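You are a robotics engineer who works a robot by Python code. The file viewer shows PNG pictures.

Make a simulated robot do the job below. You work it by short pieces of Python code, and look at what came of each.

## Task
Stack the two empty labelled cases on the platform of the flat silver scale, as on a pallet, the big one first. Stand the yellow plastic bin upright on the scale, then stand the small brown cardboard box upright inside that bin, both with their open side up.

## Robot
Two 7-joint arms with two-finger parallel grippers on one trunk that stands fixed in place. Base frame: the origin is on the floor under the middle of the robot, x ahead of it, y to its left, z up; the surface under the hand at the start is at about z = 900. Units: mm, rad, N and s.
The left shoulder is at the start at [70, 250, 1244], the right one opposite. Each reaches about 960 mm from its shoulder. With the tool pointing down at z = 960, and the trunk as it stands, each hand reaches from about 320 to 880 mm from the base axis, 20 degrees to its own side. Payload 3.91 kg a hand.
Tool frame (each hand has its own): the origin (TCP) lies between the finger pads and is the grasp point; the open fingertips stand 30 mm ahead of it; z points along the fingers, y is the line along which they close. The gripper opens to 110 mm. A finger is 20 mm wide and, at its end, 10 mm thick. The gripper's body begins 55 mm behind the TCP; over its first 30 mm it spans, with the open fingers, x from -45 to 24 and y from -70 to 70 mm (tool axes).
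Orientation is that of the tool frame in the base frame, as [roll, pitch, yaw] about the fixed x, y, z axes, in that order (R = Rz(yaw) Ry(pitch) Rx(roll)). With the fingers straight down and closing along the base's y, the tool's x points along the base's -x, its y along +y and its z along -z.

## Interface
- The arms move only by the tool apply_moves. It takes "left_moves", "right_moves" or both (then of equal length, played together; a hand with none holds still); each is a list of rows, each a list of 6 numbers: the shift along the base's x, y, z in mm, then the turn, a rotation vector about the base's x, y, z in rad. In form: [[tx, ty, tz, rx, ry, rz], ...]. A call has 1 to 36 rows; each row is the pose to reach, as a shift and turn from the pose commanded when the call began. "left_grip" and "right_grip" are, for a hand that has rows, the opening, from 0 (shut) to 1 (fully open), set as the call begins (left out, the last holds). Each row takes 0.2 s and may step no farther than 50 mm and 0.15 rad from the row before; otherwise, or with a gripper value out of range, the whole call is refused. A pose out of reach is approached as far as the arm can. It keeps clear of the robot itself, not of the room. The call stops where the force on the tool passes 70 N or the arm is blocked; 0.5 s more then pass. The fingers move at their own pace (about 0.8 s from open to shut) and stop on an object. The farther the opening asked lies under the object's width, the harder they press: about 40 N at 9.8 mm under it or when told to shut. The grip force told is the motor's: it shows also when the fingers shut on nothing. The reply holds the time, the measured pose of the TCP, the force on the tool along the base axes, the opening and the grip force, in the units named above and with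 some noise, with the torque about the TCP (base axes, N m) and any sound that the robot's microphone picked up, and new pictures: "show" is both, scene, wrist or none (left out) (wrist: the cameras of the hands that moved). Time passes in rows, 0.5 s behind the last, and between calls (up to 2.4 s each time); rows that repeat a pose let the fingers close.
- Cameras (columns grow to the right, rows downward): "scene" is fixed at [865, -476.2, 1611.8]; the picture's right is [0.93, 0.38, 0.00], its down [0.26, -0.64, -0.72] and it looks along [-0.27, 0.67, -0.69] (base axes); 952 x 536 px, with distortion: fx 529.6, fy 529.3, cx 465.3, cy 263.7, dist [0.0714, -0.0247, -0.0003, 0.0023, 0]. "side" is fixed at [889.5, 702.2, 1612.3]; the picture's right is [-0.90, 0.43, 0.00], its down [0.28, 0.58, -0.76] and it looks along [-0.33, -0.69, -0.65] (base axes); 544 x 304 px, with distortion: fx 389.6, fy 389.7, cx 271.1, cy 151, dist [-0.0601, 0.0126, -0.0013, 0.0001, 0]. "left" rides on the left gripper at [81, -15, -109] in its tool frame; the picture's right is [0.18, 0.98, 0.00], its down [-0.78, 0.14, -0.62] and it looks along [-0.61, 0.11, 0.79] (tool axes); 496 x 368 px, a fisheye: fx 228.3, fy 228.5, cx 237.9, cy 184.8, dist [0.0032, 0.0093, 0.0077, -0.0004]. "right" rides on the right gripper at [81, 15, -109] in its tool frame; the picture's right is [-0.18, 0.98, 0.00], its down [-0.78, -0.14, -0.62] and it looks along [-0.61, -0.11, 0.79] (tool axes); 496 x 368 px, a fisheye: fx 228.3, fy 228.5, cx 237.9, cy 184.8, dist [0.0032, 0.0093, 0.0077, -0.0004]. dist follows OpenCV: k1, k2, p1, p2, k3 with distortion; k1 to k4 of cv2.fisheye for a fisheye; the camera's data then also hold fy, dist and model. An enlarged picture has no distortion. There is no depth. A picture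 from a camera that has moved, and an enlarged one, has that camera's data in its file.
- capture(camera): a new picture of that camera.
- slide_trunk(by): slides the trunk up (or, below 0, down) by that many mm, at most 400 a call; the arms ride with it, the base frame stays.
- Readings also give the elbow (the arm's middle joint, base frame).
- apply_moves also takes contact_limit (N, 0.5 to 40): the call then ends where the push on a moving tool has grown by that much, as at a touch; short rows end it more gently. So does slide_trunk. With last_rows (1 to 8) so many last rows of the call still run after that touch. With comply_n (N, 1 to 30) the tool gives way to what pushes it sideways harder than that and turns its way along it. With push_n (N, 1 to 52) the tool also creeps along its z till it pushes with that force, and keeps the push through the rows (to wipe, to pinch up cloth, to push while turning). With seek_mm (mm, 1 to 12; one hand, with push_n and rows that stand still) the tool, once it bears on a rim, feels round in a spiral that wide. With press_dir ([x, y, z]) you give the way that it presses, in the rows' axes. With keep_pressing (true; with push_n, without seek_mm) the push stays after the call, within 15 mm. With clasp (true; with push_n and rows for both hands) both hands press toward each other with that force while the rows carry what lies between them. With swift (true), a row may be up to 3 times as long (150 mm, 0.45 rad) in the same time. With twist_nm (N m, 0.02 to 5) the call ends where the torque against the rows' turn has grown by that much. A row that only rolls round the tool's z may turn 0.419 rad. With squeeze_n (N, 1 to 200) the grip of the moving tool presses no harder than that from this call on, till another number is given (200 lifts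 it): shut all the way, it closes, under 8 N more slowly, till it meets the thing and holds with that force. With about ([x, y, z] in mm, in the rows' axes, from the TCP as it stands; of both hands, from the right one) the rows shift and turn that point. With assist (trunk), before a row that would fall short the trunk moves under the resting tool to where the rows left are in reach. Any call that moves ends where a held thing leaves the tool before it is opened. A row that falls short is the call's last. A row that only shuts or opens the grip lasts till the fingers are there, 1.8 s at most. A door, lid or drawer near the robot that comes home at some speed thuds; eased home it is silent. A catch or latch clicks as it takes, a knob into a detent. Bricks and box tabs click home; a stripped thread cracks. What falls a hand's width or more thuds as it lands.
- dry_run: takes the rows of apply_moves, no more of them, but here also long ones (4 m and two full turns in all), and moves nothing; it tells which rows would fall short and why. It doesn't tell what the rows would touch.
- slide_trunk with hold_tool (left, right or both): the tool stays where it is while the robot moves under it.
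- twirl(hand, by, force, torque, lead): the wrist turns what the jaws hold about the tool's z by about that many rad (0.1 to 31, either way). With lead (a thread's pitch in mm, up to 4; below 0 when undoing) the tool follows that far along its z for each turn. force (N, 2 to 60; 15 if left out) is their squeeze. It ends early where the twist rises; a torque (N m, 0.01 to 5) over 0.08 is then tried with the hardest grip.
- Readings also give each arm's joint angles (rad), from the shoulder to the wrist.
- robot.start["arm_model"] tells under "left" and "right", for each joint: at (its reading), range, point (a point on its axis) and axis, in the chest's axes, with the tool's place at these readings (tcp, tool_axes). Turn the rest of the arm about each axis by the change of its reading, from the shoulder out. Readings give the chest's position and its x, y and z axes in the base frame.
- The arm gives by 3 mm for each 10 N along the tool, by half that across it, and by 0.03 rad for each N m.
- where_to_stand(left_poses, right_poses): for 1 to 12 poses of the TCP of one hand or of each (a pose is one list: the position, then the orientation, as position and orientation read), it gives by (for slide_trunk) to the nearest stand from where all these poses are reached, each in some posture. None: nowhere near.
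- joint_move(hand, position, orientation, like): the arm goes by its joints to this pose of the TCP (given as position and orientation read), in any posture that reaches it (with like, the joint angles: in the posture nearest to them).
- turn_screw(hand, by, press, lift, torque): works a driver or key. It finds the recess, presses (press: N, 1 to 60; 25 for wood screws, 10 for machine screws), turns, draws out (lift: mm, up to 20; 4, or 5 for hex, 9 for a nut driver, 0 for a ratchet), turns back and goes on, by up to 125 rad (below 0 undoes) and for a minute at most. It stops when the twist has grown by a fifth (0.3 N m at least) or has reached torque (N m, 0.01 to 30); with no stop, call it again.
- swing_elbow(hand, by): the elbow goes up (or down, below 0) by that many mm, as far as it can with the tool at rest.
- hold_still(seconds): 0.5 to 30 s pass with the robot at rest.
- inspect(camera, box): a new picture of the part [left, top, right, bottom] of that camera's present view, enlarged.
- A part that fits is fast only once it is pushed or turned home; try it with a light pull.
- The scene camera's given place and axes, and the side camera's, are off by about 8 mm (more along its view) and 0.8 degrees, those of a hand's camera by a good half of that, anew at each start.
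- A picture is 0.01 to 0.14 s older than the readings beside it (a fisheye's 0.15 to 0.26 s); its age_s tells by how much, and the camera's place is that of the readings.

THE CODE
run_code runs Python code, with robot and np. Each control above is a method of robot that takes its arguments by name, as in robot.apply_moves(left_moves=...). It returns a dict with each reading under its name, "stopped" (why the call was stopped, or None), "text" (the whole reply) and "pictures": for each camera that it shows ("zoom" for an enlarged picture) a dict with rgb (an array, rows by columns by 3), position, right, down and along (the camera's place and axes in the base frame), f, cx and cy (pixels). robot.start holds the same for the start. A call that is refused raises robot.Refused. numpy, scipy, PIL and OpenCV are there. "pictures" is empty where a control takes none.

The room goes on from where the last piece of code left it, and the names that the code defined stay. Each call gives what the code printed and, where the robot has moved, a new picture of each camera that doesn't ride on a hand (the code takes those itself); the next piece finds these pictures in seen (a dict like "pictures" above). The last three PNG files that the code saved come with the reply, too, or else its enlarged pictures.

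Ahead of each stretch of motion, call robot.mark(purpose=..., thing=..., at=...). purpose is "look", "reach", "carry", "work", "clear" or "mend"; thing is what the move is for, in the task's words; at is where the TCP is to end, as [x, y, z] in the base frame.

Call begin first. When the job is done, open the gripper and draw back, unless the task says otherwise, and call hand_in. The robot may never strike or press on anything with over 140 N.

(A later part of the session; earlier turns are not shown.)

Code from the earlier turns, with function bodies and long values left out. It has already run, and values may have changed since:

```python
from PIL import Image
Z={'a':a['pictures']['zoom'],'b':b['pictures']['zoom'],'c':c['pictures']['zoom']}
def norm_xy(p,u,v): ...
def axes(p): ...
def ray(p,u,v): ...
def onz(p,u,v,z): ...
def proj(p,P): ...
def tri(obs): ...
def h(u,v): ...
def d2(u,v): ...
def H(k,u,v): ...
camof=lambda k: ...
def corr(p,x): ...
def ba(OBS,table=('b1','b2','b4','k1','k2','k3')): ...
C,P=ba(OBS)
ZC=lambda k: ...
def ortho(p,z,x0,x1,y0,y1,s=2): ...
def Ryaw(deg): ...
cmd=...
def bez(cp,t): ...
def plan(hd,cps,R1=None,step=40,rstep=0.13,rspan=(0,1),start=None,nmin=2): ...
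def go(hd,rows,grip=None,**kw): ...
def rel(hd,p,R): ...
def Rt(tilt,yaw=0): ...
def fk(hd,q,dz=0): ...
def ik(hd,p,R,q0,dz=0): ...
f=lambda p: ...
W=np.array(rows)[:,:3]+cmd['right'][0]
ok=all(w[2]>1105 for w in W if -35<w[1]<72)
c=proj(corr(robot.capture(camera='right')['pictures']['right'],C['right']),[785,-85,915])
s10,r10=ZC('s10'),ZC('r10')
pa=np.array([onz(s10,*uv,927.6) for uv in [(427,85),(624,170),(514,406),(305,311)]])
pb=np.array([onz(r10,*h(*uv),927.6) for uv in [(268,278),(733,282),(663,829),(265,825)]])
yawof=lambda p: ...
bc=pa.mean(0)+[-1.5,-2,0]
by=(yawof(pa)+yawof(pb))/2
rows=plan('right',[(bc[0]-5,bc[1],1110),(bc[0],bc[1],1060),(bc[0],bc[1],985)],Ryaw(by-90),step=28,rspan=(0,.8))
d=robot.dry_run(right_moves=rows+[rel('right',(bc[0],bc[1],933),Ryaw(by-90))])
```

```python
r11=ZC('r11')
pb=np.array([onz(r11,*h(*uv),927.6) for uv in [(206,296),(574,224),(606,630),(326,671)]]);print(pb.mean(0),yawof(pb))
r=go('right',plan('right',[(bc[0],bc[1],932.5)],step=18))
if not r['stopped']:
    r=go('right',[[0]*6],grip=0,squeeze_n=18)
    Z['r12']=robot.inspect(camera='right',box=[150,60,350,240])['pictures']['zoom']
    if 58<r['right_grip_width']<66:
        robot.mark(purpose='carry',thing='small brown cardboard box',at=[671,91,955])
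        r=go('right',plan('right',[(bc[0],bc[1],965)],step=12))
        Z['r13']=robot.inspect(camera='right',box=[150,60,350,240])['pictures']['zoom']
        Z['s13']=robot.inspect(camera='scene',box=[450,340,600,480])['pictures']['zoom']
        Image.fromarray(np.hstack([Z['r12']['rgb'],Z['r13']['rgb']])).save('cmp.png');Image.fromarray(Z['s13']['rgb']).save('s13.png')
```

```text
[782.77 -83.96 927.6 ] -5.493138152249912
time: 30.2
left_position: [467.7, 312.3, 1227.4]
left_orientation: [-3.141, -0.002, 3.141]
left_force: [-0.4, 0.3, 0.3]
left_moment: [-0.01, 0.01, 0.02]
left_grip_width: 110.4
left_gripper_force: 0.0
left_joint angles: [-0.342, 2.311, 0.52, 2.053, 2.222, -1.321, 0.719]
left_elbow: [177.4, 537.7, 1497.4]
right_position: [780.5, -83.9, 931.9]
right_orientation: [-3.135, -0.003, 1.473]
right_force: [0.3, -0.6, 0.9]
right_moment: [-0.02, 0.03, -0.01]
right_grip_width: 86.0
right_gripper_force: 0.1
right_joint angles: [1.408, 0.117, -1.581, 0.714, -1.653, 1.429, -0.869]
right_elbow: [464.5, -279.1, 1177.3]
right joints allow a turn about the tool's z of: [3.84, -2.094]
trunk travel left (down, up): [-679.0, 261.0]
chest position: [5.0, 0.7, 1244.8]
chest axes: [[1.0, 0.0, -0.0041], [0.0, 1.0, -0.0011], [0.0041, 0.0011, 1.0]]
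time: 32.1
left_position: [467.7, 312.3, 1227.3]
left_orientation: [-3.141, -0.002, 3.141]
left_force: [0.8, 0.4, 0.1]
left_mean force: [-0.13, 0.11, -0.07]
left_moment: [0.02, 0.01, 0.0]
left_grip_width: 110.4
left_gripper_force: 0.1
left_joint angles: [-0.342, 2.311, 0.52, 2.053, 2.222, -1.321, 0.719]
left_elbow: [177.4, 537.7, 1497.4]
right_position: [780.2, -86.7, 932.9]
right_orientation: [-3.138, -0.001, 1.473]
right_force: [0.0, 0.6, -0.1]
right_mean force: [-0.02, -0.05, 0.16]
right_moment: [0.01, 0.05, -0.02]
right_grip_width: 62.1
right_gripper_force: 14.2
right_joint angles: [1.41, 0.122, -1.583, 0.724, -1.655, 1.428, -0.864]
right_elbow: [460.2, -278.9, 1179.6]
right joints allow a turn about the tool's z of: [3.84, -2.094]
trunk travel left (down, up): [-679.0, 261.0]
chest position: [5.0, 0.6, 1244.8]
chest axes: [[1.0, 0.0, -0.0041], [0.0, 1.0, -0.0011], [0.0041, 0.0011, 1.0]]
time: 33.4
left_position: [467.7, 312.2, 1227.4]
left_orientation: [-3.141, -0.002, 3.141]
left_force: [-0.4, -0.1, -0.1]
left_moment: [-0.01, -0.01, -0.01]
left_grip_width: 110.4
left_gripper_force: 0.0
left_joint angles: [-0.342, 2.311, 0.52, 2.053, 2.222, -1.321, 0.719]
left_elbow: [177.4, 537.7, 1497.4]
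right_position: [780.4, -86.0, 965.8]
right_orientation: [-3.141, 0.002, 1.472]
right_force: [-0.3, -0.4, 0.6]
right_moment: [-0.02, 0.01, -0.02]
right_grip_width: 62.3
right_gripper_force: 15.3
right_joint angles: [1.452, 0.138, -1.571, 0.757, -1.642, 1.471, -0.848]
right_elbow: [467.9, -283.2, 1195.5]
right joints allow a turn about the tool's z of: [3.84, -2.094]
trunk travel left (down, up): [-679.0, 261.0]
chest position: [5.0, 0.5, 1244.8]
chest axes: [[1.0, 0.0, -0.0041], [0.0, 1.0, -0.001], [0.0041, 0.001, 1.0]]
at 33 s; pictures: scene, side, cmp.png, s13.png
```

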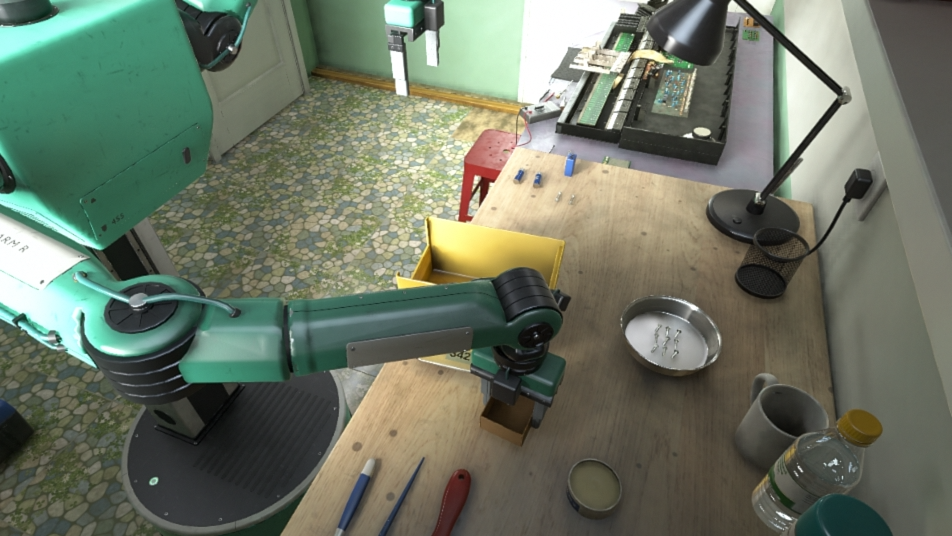

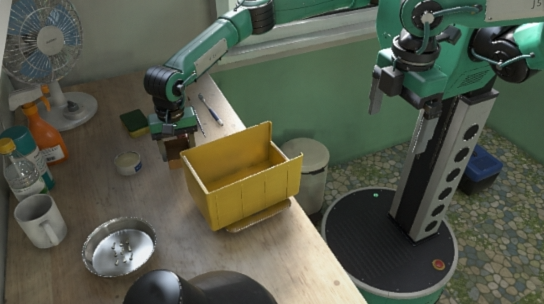

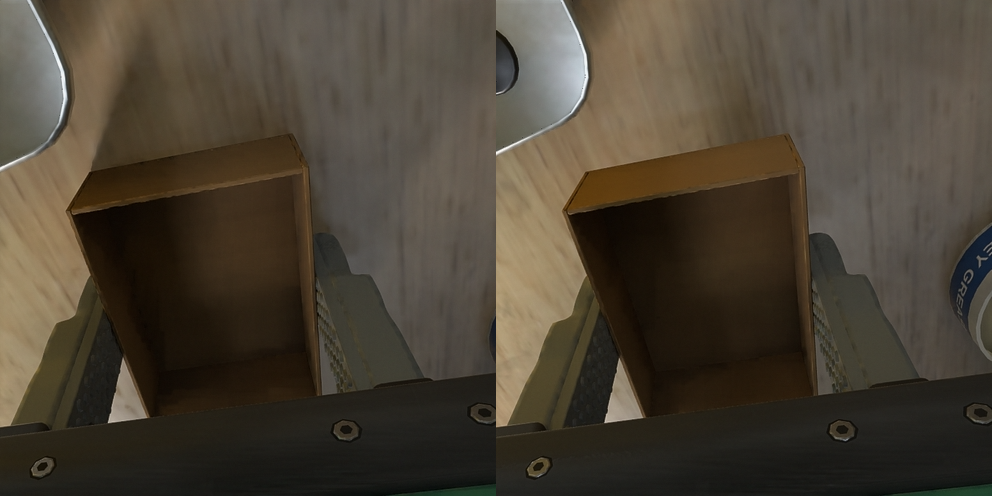

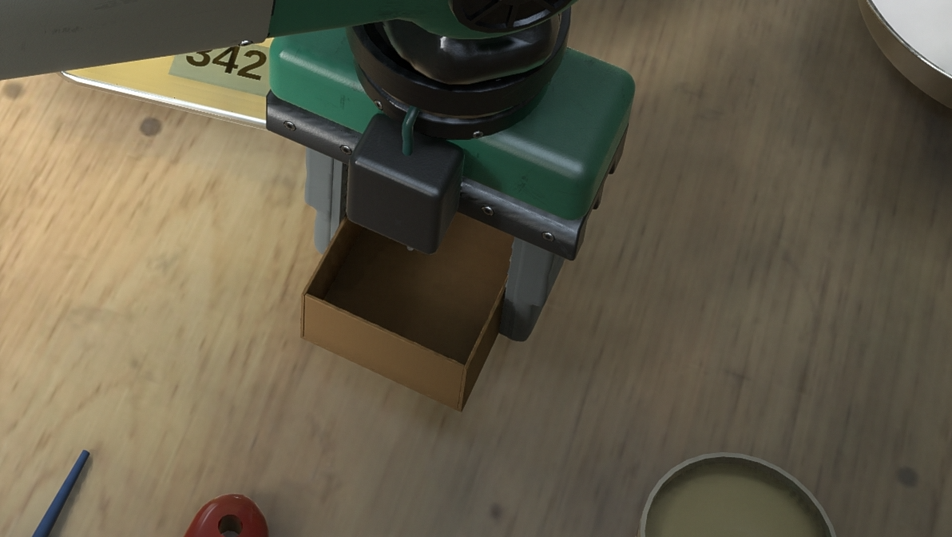

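```python
rows=plan('right',[(bc[0],bc[1],1125),(770,-80,1135),(671,92,1145),(671,91,1078)],Ryaw(6.2-90),step=26,rspan=(.2,.95))
W=np.array(rows)[:,:3]+cmd['right'][0];print(W)
ok=all(w[2]>1098 for w in W if -35<w[1]<72)
d=robot.dry_run(right_moves=rows+[rel('right',(671,91,950),Ryaw(6.2-90))]);print(ok,d['text'])
if ok and 'every row' in d['text']:
    robot.mark(purpose='carry',thing='small brown cardboard box',at=[671,91,955])
    r=go('right',rows)
    Z['r9']=robot.inspect(camera='right',box=[150,60,350,240])['pictures']['zoom']
    Z['s9']=robot.inspect(camera='scene',box=[370,150,600,380])['pictures']['zoom']
    Z['d9']=robot.inspect(camera='side',box=[160,70,330,240])['pictures']['zoom']
    Z['r9b']=robot.capture(camera='right')['pictures']['right']
    Image.fromarray(Z['s9']['rgb']).save('s9.png')
    Image.fromarray(Z['d9']['rgb']).resize((1088,614),Image.LANCZOS).save('d9.png')
    Image.fromarray(np.vstack([Z['r9']['rgb'],Z['r9b']['rgb']])).save('r9.png')
```

```text
[[ 781.23  -83.63  967.85]
 [ 781.21  -83.62  976.41]
 [ 781.09  -83.54  990.67]
 [ 780.66  -83.17 1010.62]
 [ 779.4   -81.85 1035.5 ]
 [ 776.61  -78.43 1060.77]
 [ 771.11  -70.94 1084.61]
 [ 761.85  -57.37 1104.13]
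 [ 749.71  -38.71 1116.68]
 [ 736.49  -17.72 1123.12]
 [ 723.09    4.03 1125.27]
 [ 709.8    25.94 1124.1 ]
 [ 696.8    47.62 1119.73]
 [ 684.78   67.86 1111.59]
 [ 676.33   82.16 1100.66]
 [ 672.13   89.21 1089.13]
 [ 671.07   90.92 1080.85]
 [ 671.     91.   1078.  ]]
True every row is in reach
time: 38.0
left_position: [467.7, 312.4, 1227.4]
left_orientation: [-3.141, -0.002, 3.141]
left_force: [0.6, 0.3, -0.1]
left_moment: [0.02, -0.01, 0.05]
left_grip_width: 110.4
left_gripper_force: 0.0
left_joint angles: [-0.342, 2.313, 0.52, 2.053, 2.224, -1.321, 0.719]
left_elbow: [179.4, 536.0, 1504.8]
right_position: [669.4, 89.4, 1078.9]
right_orientation: [3.141, -0.006, 1.677]
right_force: [0.7, -1.0, 0.0]
right_moment: [-0.02, 0.01, -0.01]
right_grip_width: 62.3
right_gripper_force: 15.3
right_joint angles: [1.592, -0.005, -1.524, 1.065, -1.576, 1.614, -0.607]
right_elbow: [469.7, -226.1, 1256.6]
right joints allow a turn about the tool's z of: [3.491, -2.269]
trunk travel left (down, up): [-679.0, 261.0]
chest position: [6.1, 2.0, 1242.9]
chest axes: [[1.0, 0.0, -0.0039], [0.0, 1.0, -0.0016], [0.0039, 0.0016, 1.0]]
at 38 s; pictures: scene, side, s9.png, d9.png, r9.png
```

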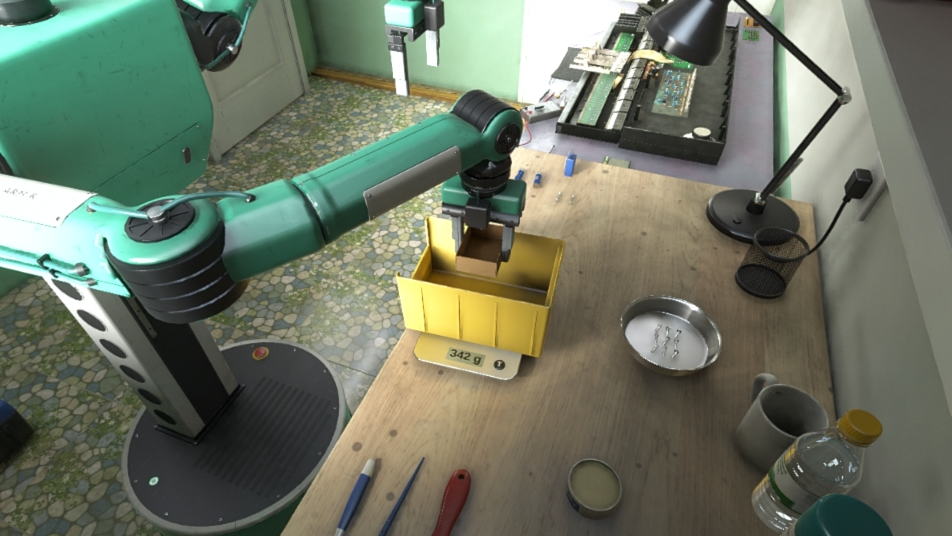

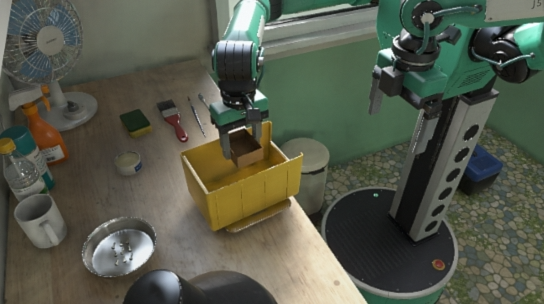

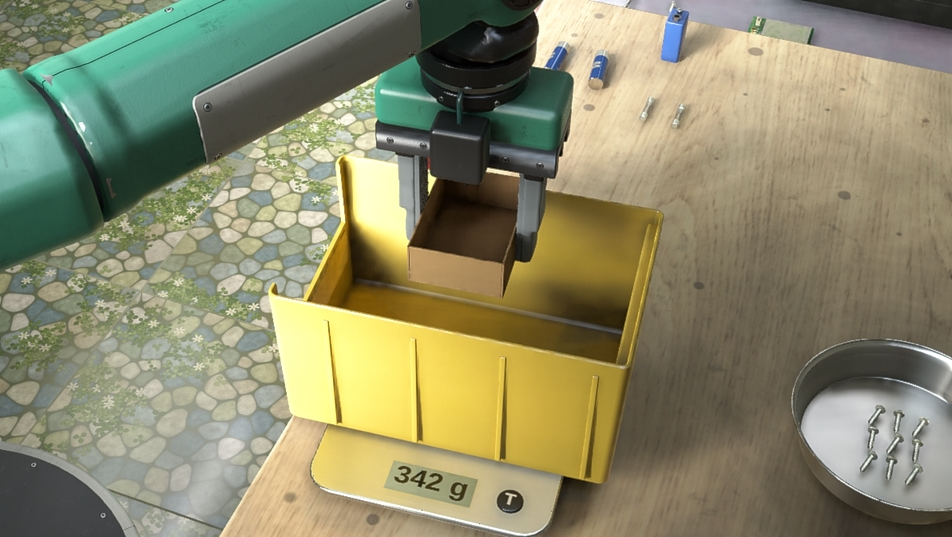

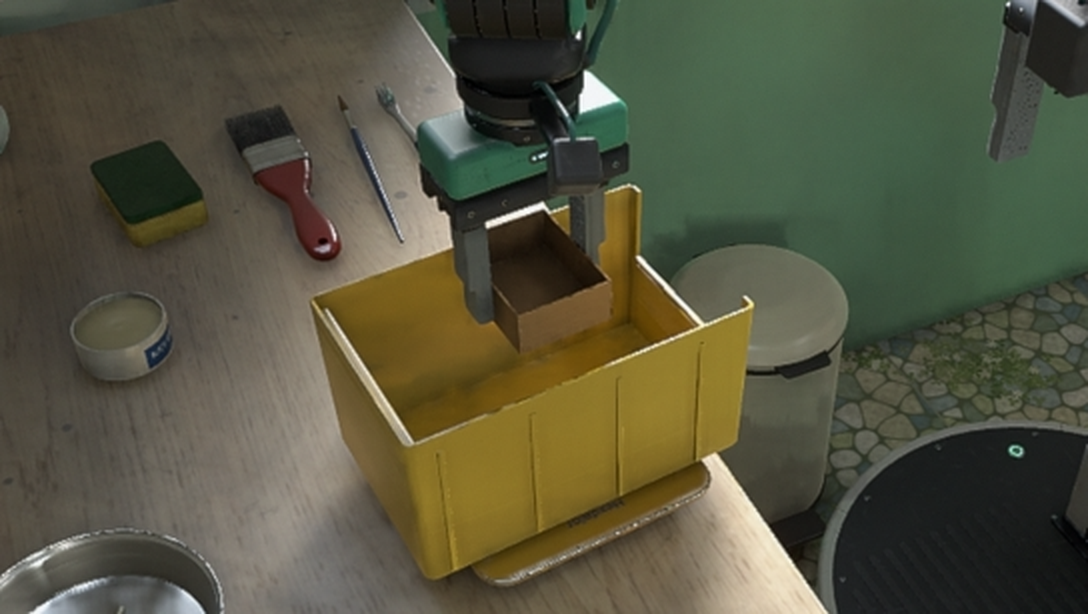

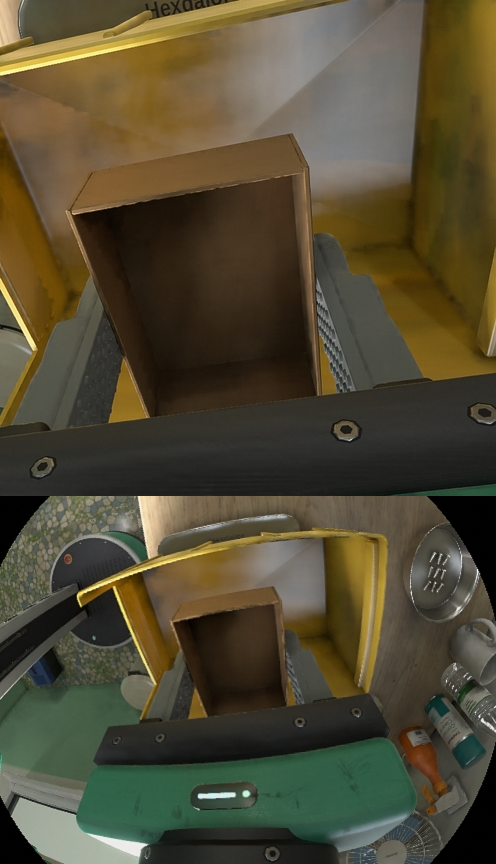

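```python
r=go('right',plan('right',[(672,93,966)],step=22))
if not r['stopped'] and np.linalg.norm(r['right_force'])<3:
    r=go('right',[[0,0,-2.0*i,0,0,0] for i in range(1,9)],contact_limit=3)
Z['r14']=robot.inspect(camera='right',box=[150,60,350,240])['pictures']['zoom']
Z['s14']=robot.inspect(camera='scene',box=[370,190,600,390])['pictures']['zoom']
Z['d14']=robot.inspect(camera='side',box=[160,90,330,240])['pictures']['zoom']
```

```text
time: 39.8
left_position: [467.5, 312.3, 1227.5]
left_orientation: [-3.141, -0.002, 3.141]
left_force: [-0.4, 0.6, 0.1]
left_moment: [0.01, -0.01, -0.02]
left_grip_width: 110.4
left_gripper_force: 0.0
left_joint angles: [-0.342, 2.313, 0.52, 2.053, 2.224, -1.319, 0.719]
left_elbow: [179.4, 536.0, 1504.8]
right_position: [672.3, 92.4, 965.9]
right_orientation: [3.139, 0.001, 1.677]
right_force: [0.0, 0.3, -0.3]
right_moment: [0.02, -0.01, 0.01]
right_grip_width: 62.3
right_gripper_force: 15.9
right_joint angles: [1.452, -0.031, -1.609, 1.012, -1.66, 1.477, -0.627]
right_elbow: [465.6, -218.9, 1195.9]
right joints allow a turn about the tool's z of: [3.665, -2.269]
trunk travel left (down, up): [-679.0, 261.0]
chest position: [6.0, 1.9, 1242.9]
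chest axes: [[1.0, 0.0, -0.0038], [0.0, 1.0, -0.0016], [0.0038, 0.0016, 1.0]]
time: 41.9
left_position: [467.7, 312.4, 1227.3]
left_orientation: [-3.141, -0.002, 3.141]
left_force: [0.6, -1.2, -0.2]
left_moment: [0.01, -0.01, 0.0]
left_grip_width: 110.4
left_gripper_force: 0.1
left_joint angles: [-0.344, 2.313, 0.52, 2.051, 2.224, -1.321, 0.719]
left_elbow: [179.4, 536.0, 1504.8]
right_position: [672.2, 92.8, 954.5]
right_orientation: [3.141, 0.002, 1.68]
right_force: [-0.1, 0.5, 0.3]
right_moment: [0.01, 0.03, 0.02]
right_grip_width: 62.3
right_gripper_force: 15.1
right_joint angles: [1.436, -0.031, -1.616, 1.002, -1.667, 1.461, -0.634]
right_elbow: [468.2, -216.0, 1189.8]
right joints allow a turn about the tool's z of: [3.665, -2.269]
trunk travel left (down, up): [-679.0, 261.0]
chest position: [5.9, 1.9, 1242.9]
chest axes: [[1.0, 0.0, -0.0038], [0.0, 1.0, -0.0016], [0.0038, 0.0016, 1.0]]
stopped in row 8 (right hand): the force on the tool changed by as much as was asked; the commanded pose now lies on the row's line, as far along as the tool got
at 42 s; pictures: scene, side, 100_zoom.png, 101_zoom.png, 102_zoom.png
```

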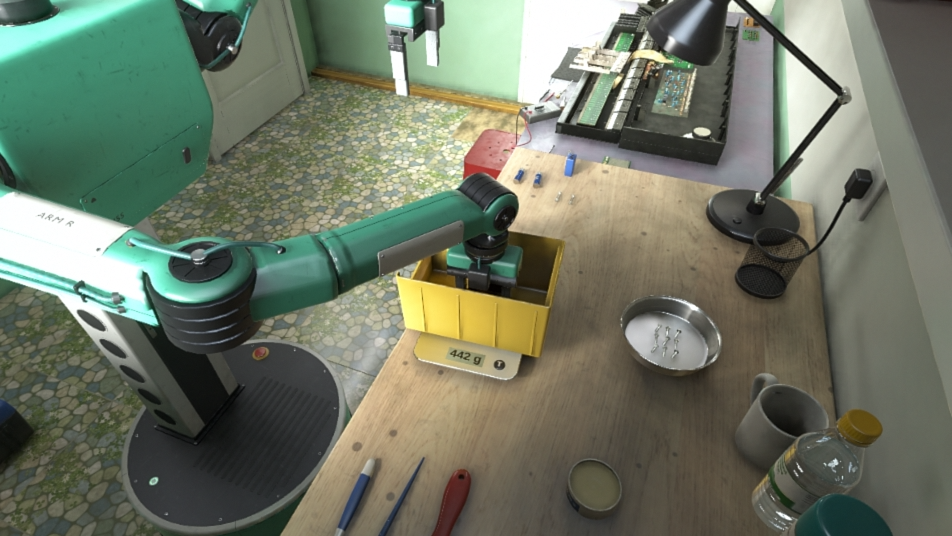

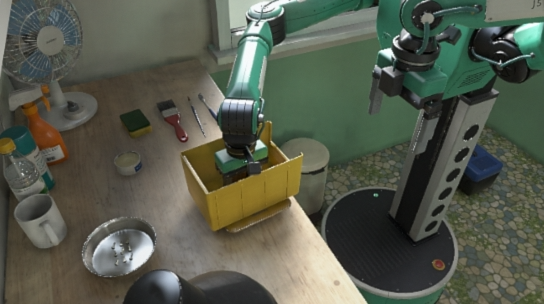

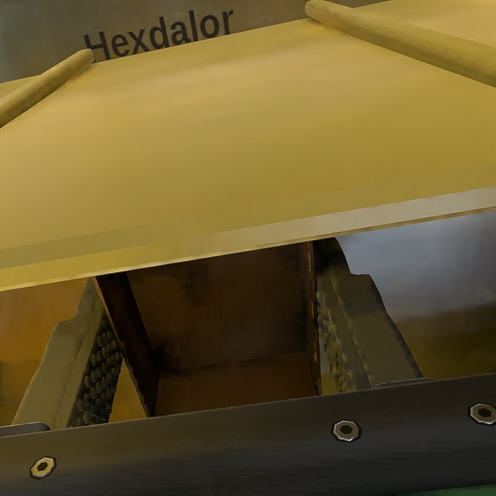

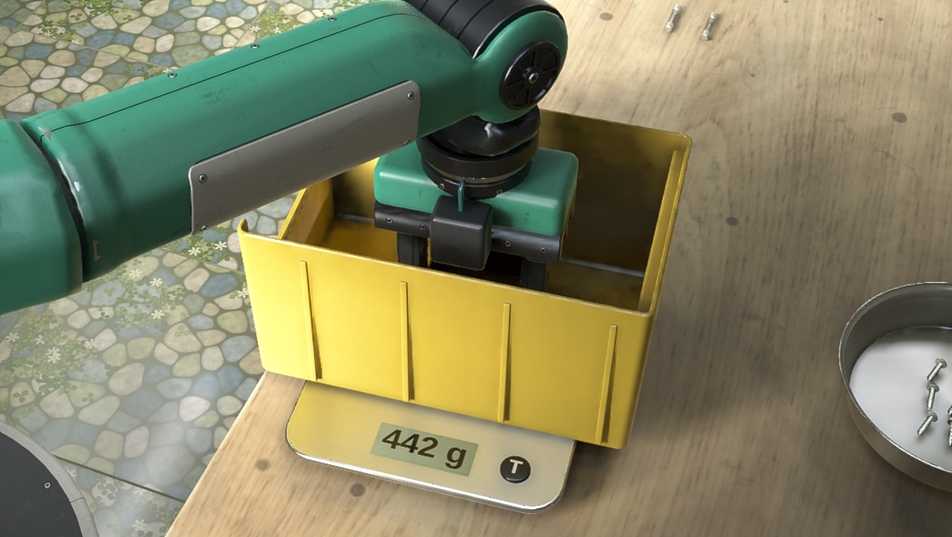

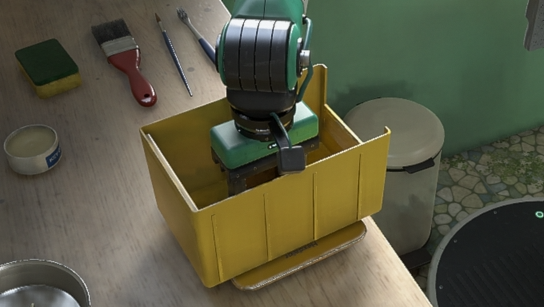

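```python
robot.mark(purpose='clear',thing='small brown cardboard box',at=[620,10,1200])
r=go('right',[[0]*6],grip=0.82)
if r['right_grip_width']>80:
    rows=plan('right',[(672,93,1100),(672,93,1150),(665,85,1190),(620,10,1200)],step=36)
    print(np.array(rows)[:,:3]+cmd['right'][0])
    d=robot.dry_run(right_moves=rows);print(d['text'])
    if 'every row' in d['text']:
        r=go('right',rows)
Z['r15']=robot.inspect(camera='right',box=[170,10,380,160])['pictures']['zoom']
Z['s15']=robot.inspect(camera='scene',box=[370,190,600,390])['pictures']['zoom']
Z['d15']=robot.inspect(camera='side',box=[160,100,330,240])['pictures']['zoom']
```

```text
time: 42.4
left_position: [467.8, 312.5, 1227.3]
left_orientation: [-3.141, -0.002, 3.141]
left_force: [0.6, -0.6, -0.2]
left_mean force: [0.14, -0.42, 0.53]
left_moment: [-0.02, 0.02, -0.04]
left_grip_width: 110.4
left_gripper_force: 0.0
left_joint angles: [-0.342, 2.313, 0.52, 2.053, 2.224, -1.321, 0.719]
left_elbow: [179.4, 536.0, 1504.8]
right_position: [673.7, 91.8, 953.8]
right_orientation: [3.141, 0.002, 1.68]
right_force: [0.4, -0.1, -0.1]
right_mean force: [-0.06, -0.25, 0.15]
right_moment: [0.0, -0.01, -0.02]
right_grip_width: 90.0
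right_gripper_force: 0.1
right_joint angles: [1.435, -0.035, -1.616, 0.998, -1.667, 1.463, -0.635]
right_elbow: [465.0, -215.9, 1188.3]
right joints allow a turn about the tool's z of: [3.665, -2.269]
trunk travel left (down, up): [-679.0, 261.0]
chest position: [6.1, 2.0, 1242.9]
chest axes: [[1.0, 0.0, -0.0039], [0.0, 1.0, -0.0016], [0.0039, 0.0016, 1.0]]
[[ 672.19   92.81  960.08]
 [ 672.17   92.83  976.8 ]
 [ 672.11   92.83 1004.68]
 [ 671.94   92.71 1038.13]
 [ 671.48   92.17 1071.57]
 [ 670.27   90.54 1104.96]
 [ 667.09   85.92 1137.89]
 [ 659.2    73.8  1167.8 ]
 [ 645.16   51.41 1187.81]
 [ 631.36   28.84 1196.41]
 [ 622.85   14.74 1199.31]
 [ 620.     10.   1200.  ]]
every row is in reach
time: 45.1
left_position: [467.7, 312.5, 1227.3]
left_orientation: [-3.141, -0.002, 3.141]
left_force: [0.0, -0.3, -0.1]
left_moment: [0.0, -0.03, 0.0]
left_grip_width: 110.4
left_gripper_force: 0.0
left_joint angles: [-0.344, 2.311, 0.52, 2.051, 2.222, -1.321, 0.717]
left_elbow: [180.4, 536.9, 1499.6]
right_position: [620.1, 10.4, 1202.3]
right_orientation: [3.139, 0.002, 1.68]
right_force: [-0.6, 0.3, 1.2]
right_moment: [-0.04, 0.0, 0.01]
right_grip_width: 90.0
right_gripper_force: 0.1
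right_joint angles: [1.742, 0.22, -1.424, 1.372, -1.445, 1.78, -0.497]
right_elbow: [455.8, -316.8, 1312.7]
right joints allow a turn about the tool's z of: [3.491, -2.443]
trunk travel left (down, up): [-679.0, 261.0]
chest position: [4.4, 1.1, 1243.2]
chest axes: [[1.0, 0.0001, -0.0037], [-0.0001, 1.0, -0.0011], [0.0037, 0.0011, 1.0]]
at 45 s; pictures: scene, side, 107_zoom.png, 108_zoom.png, 109_zoom.png
```

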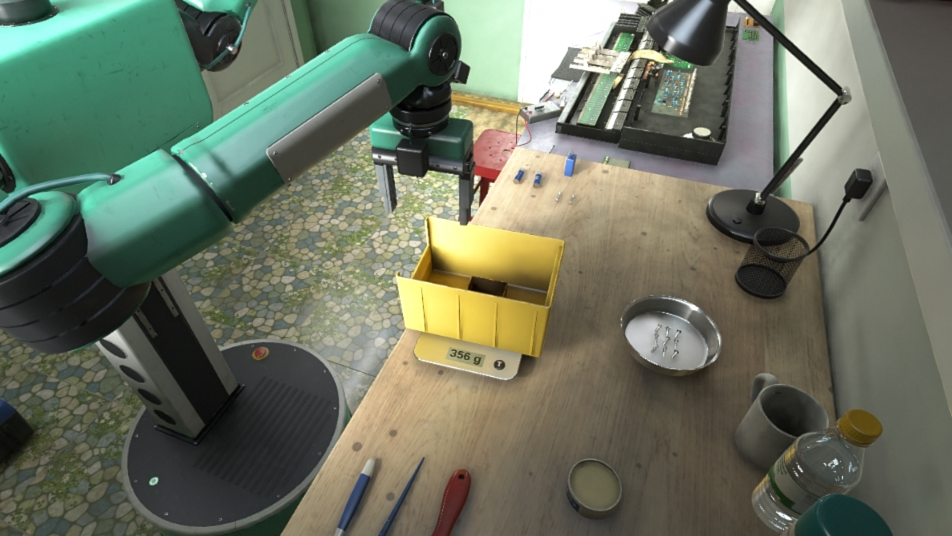

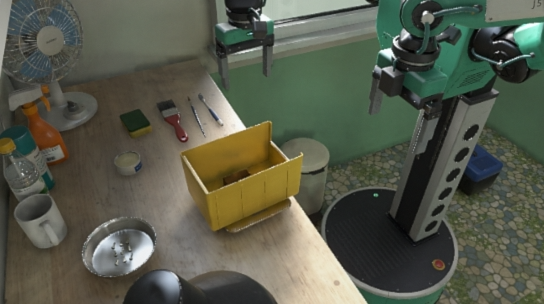

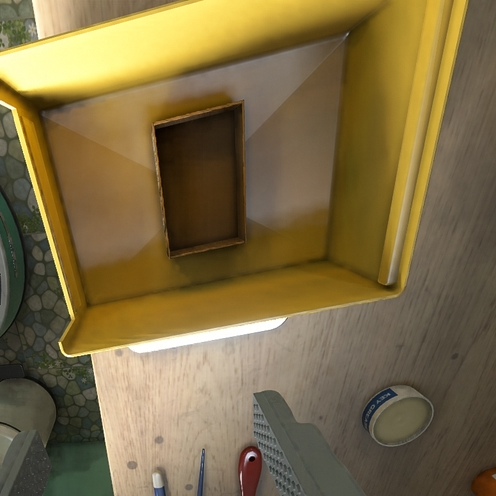

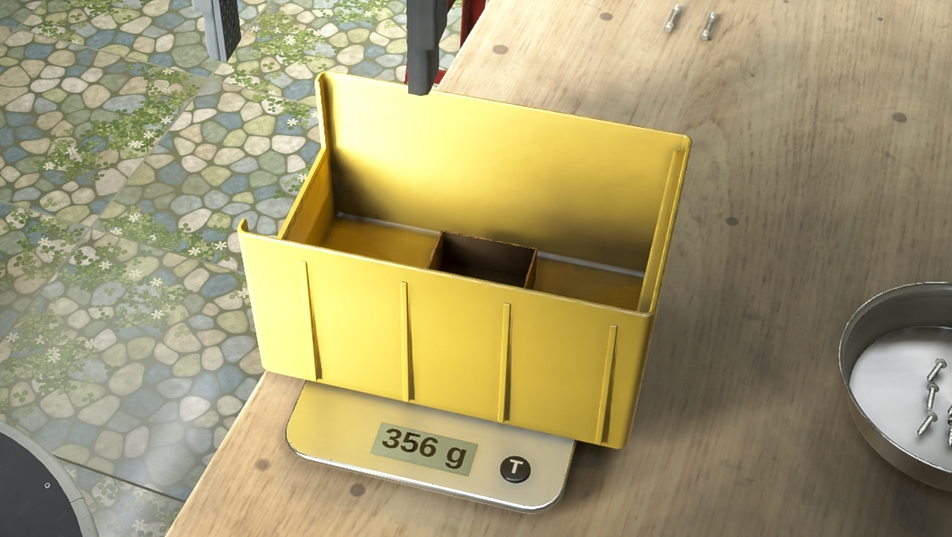

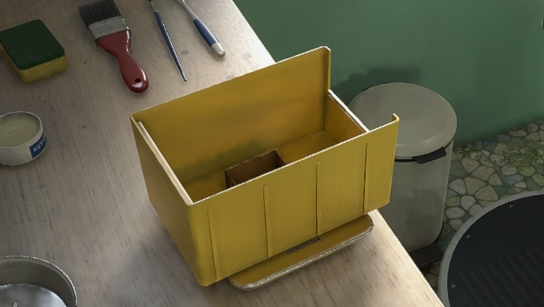

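Request:
hand_in()

```text
Handed in.
```

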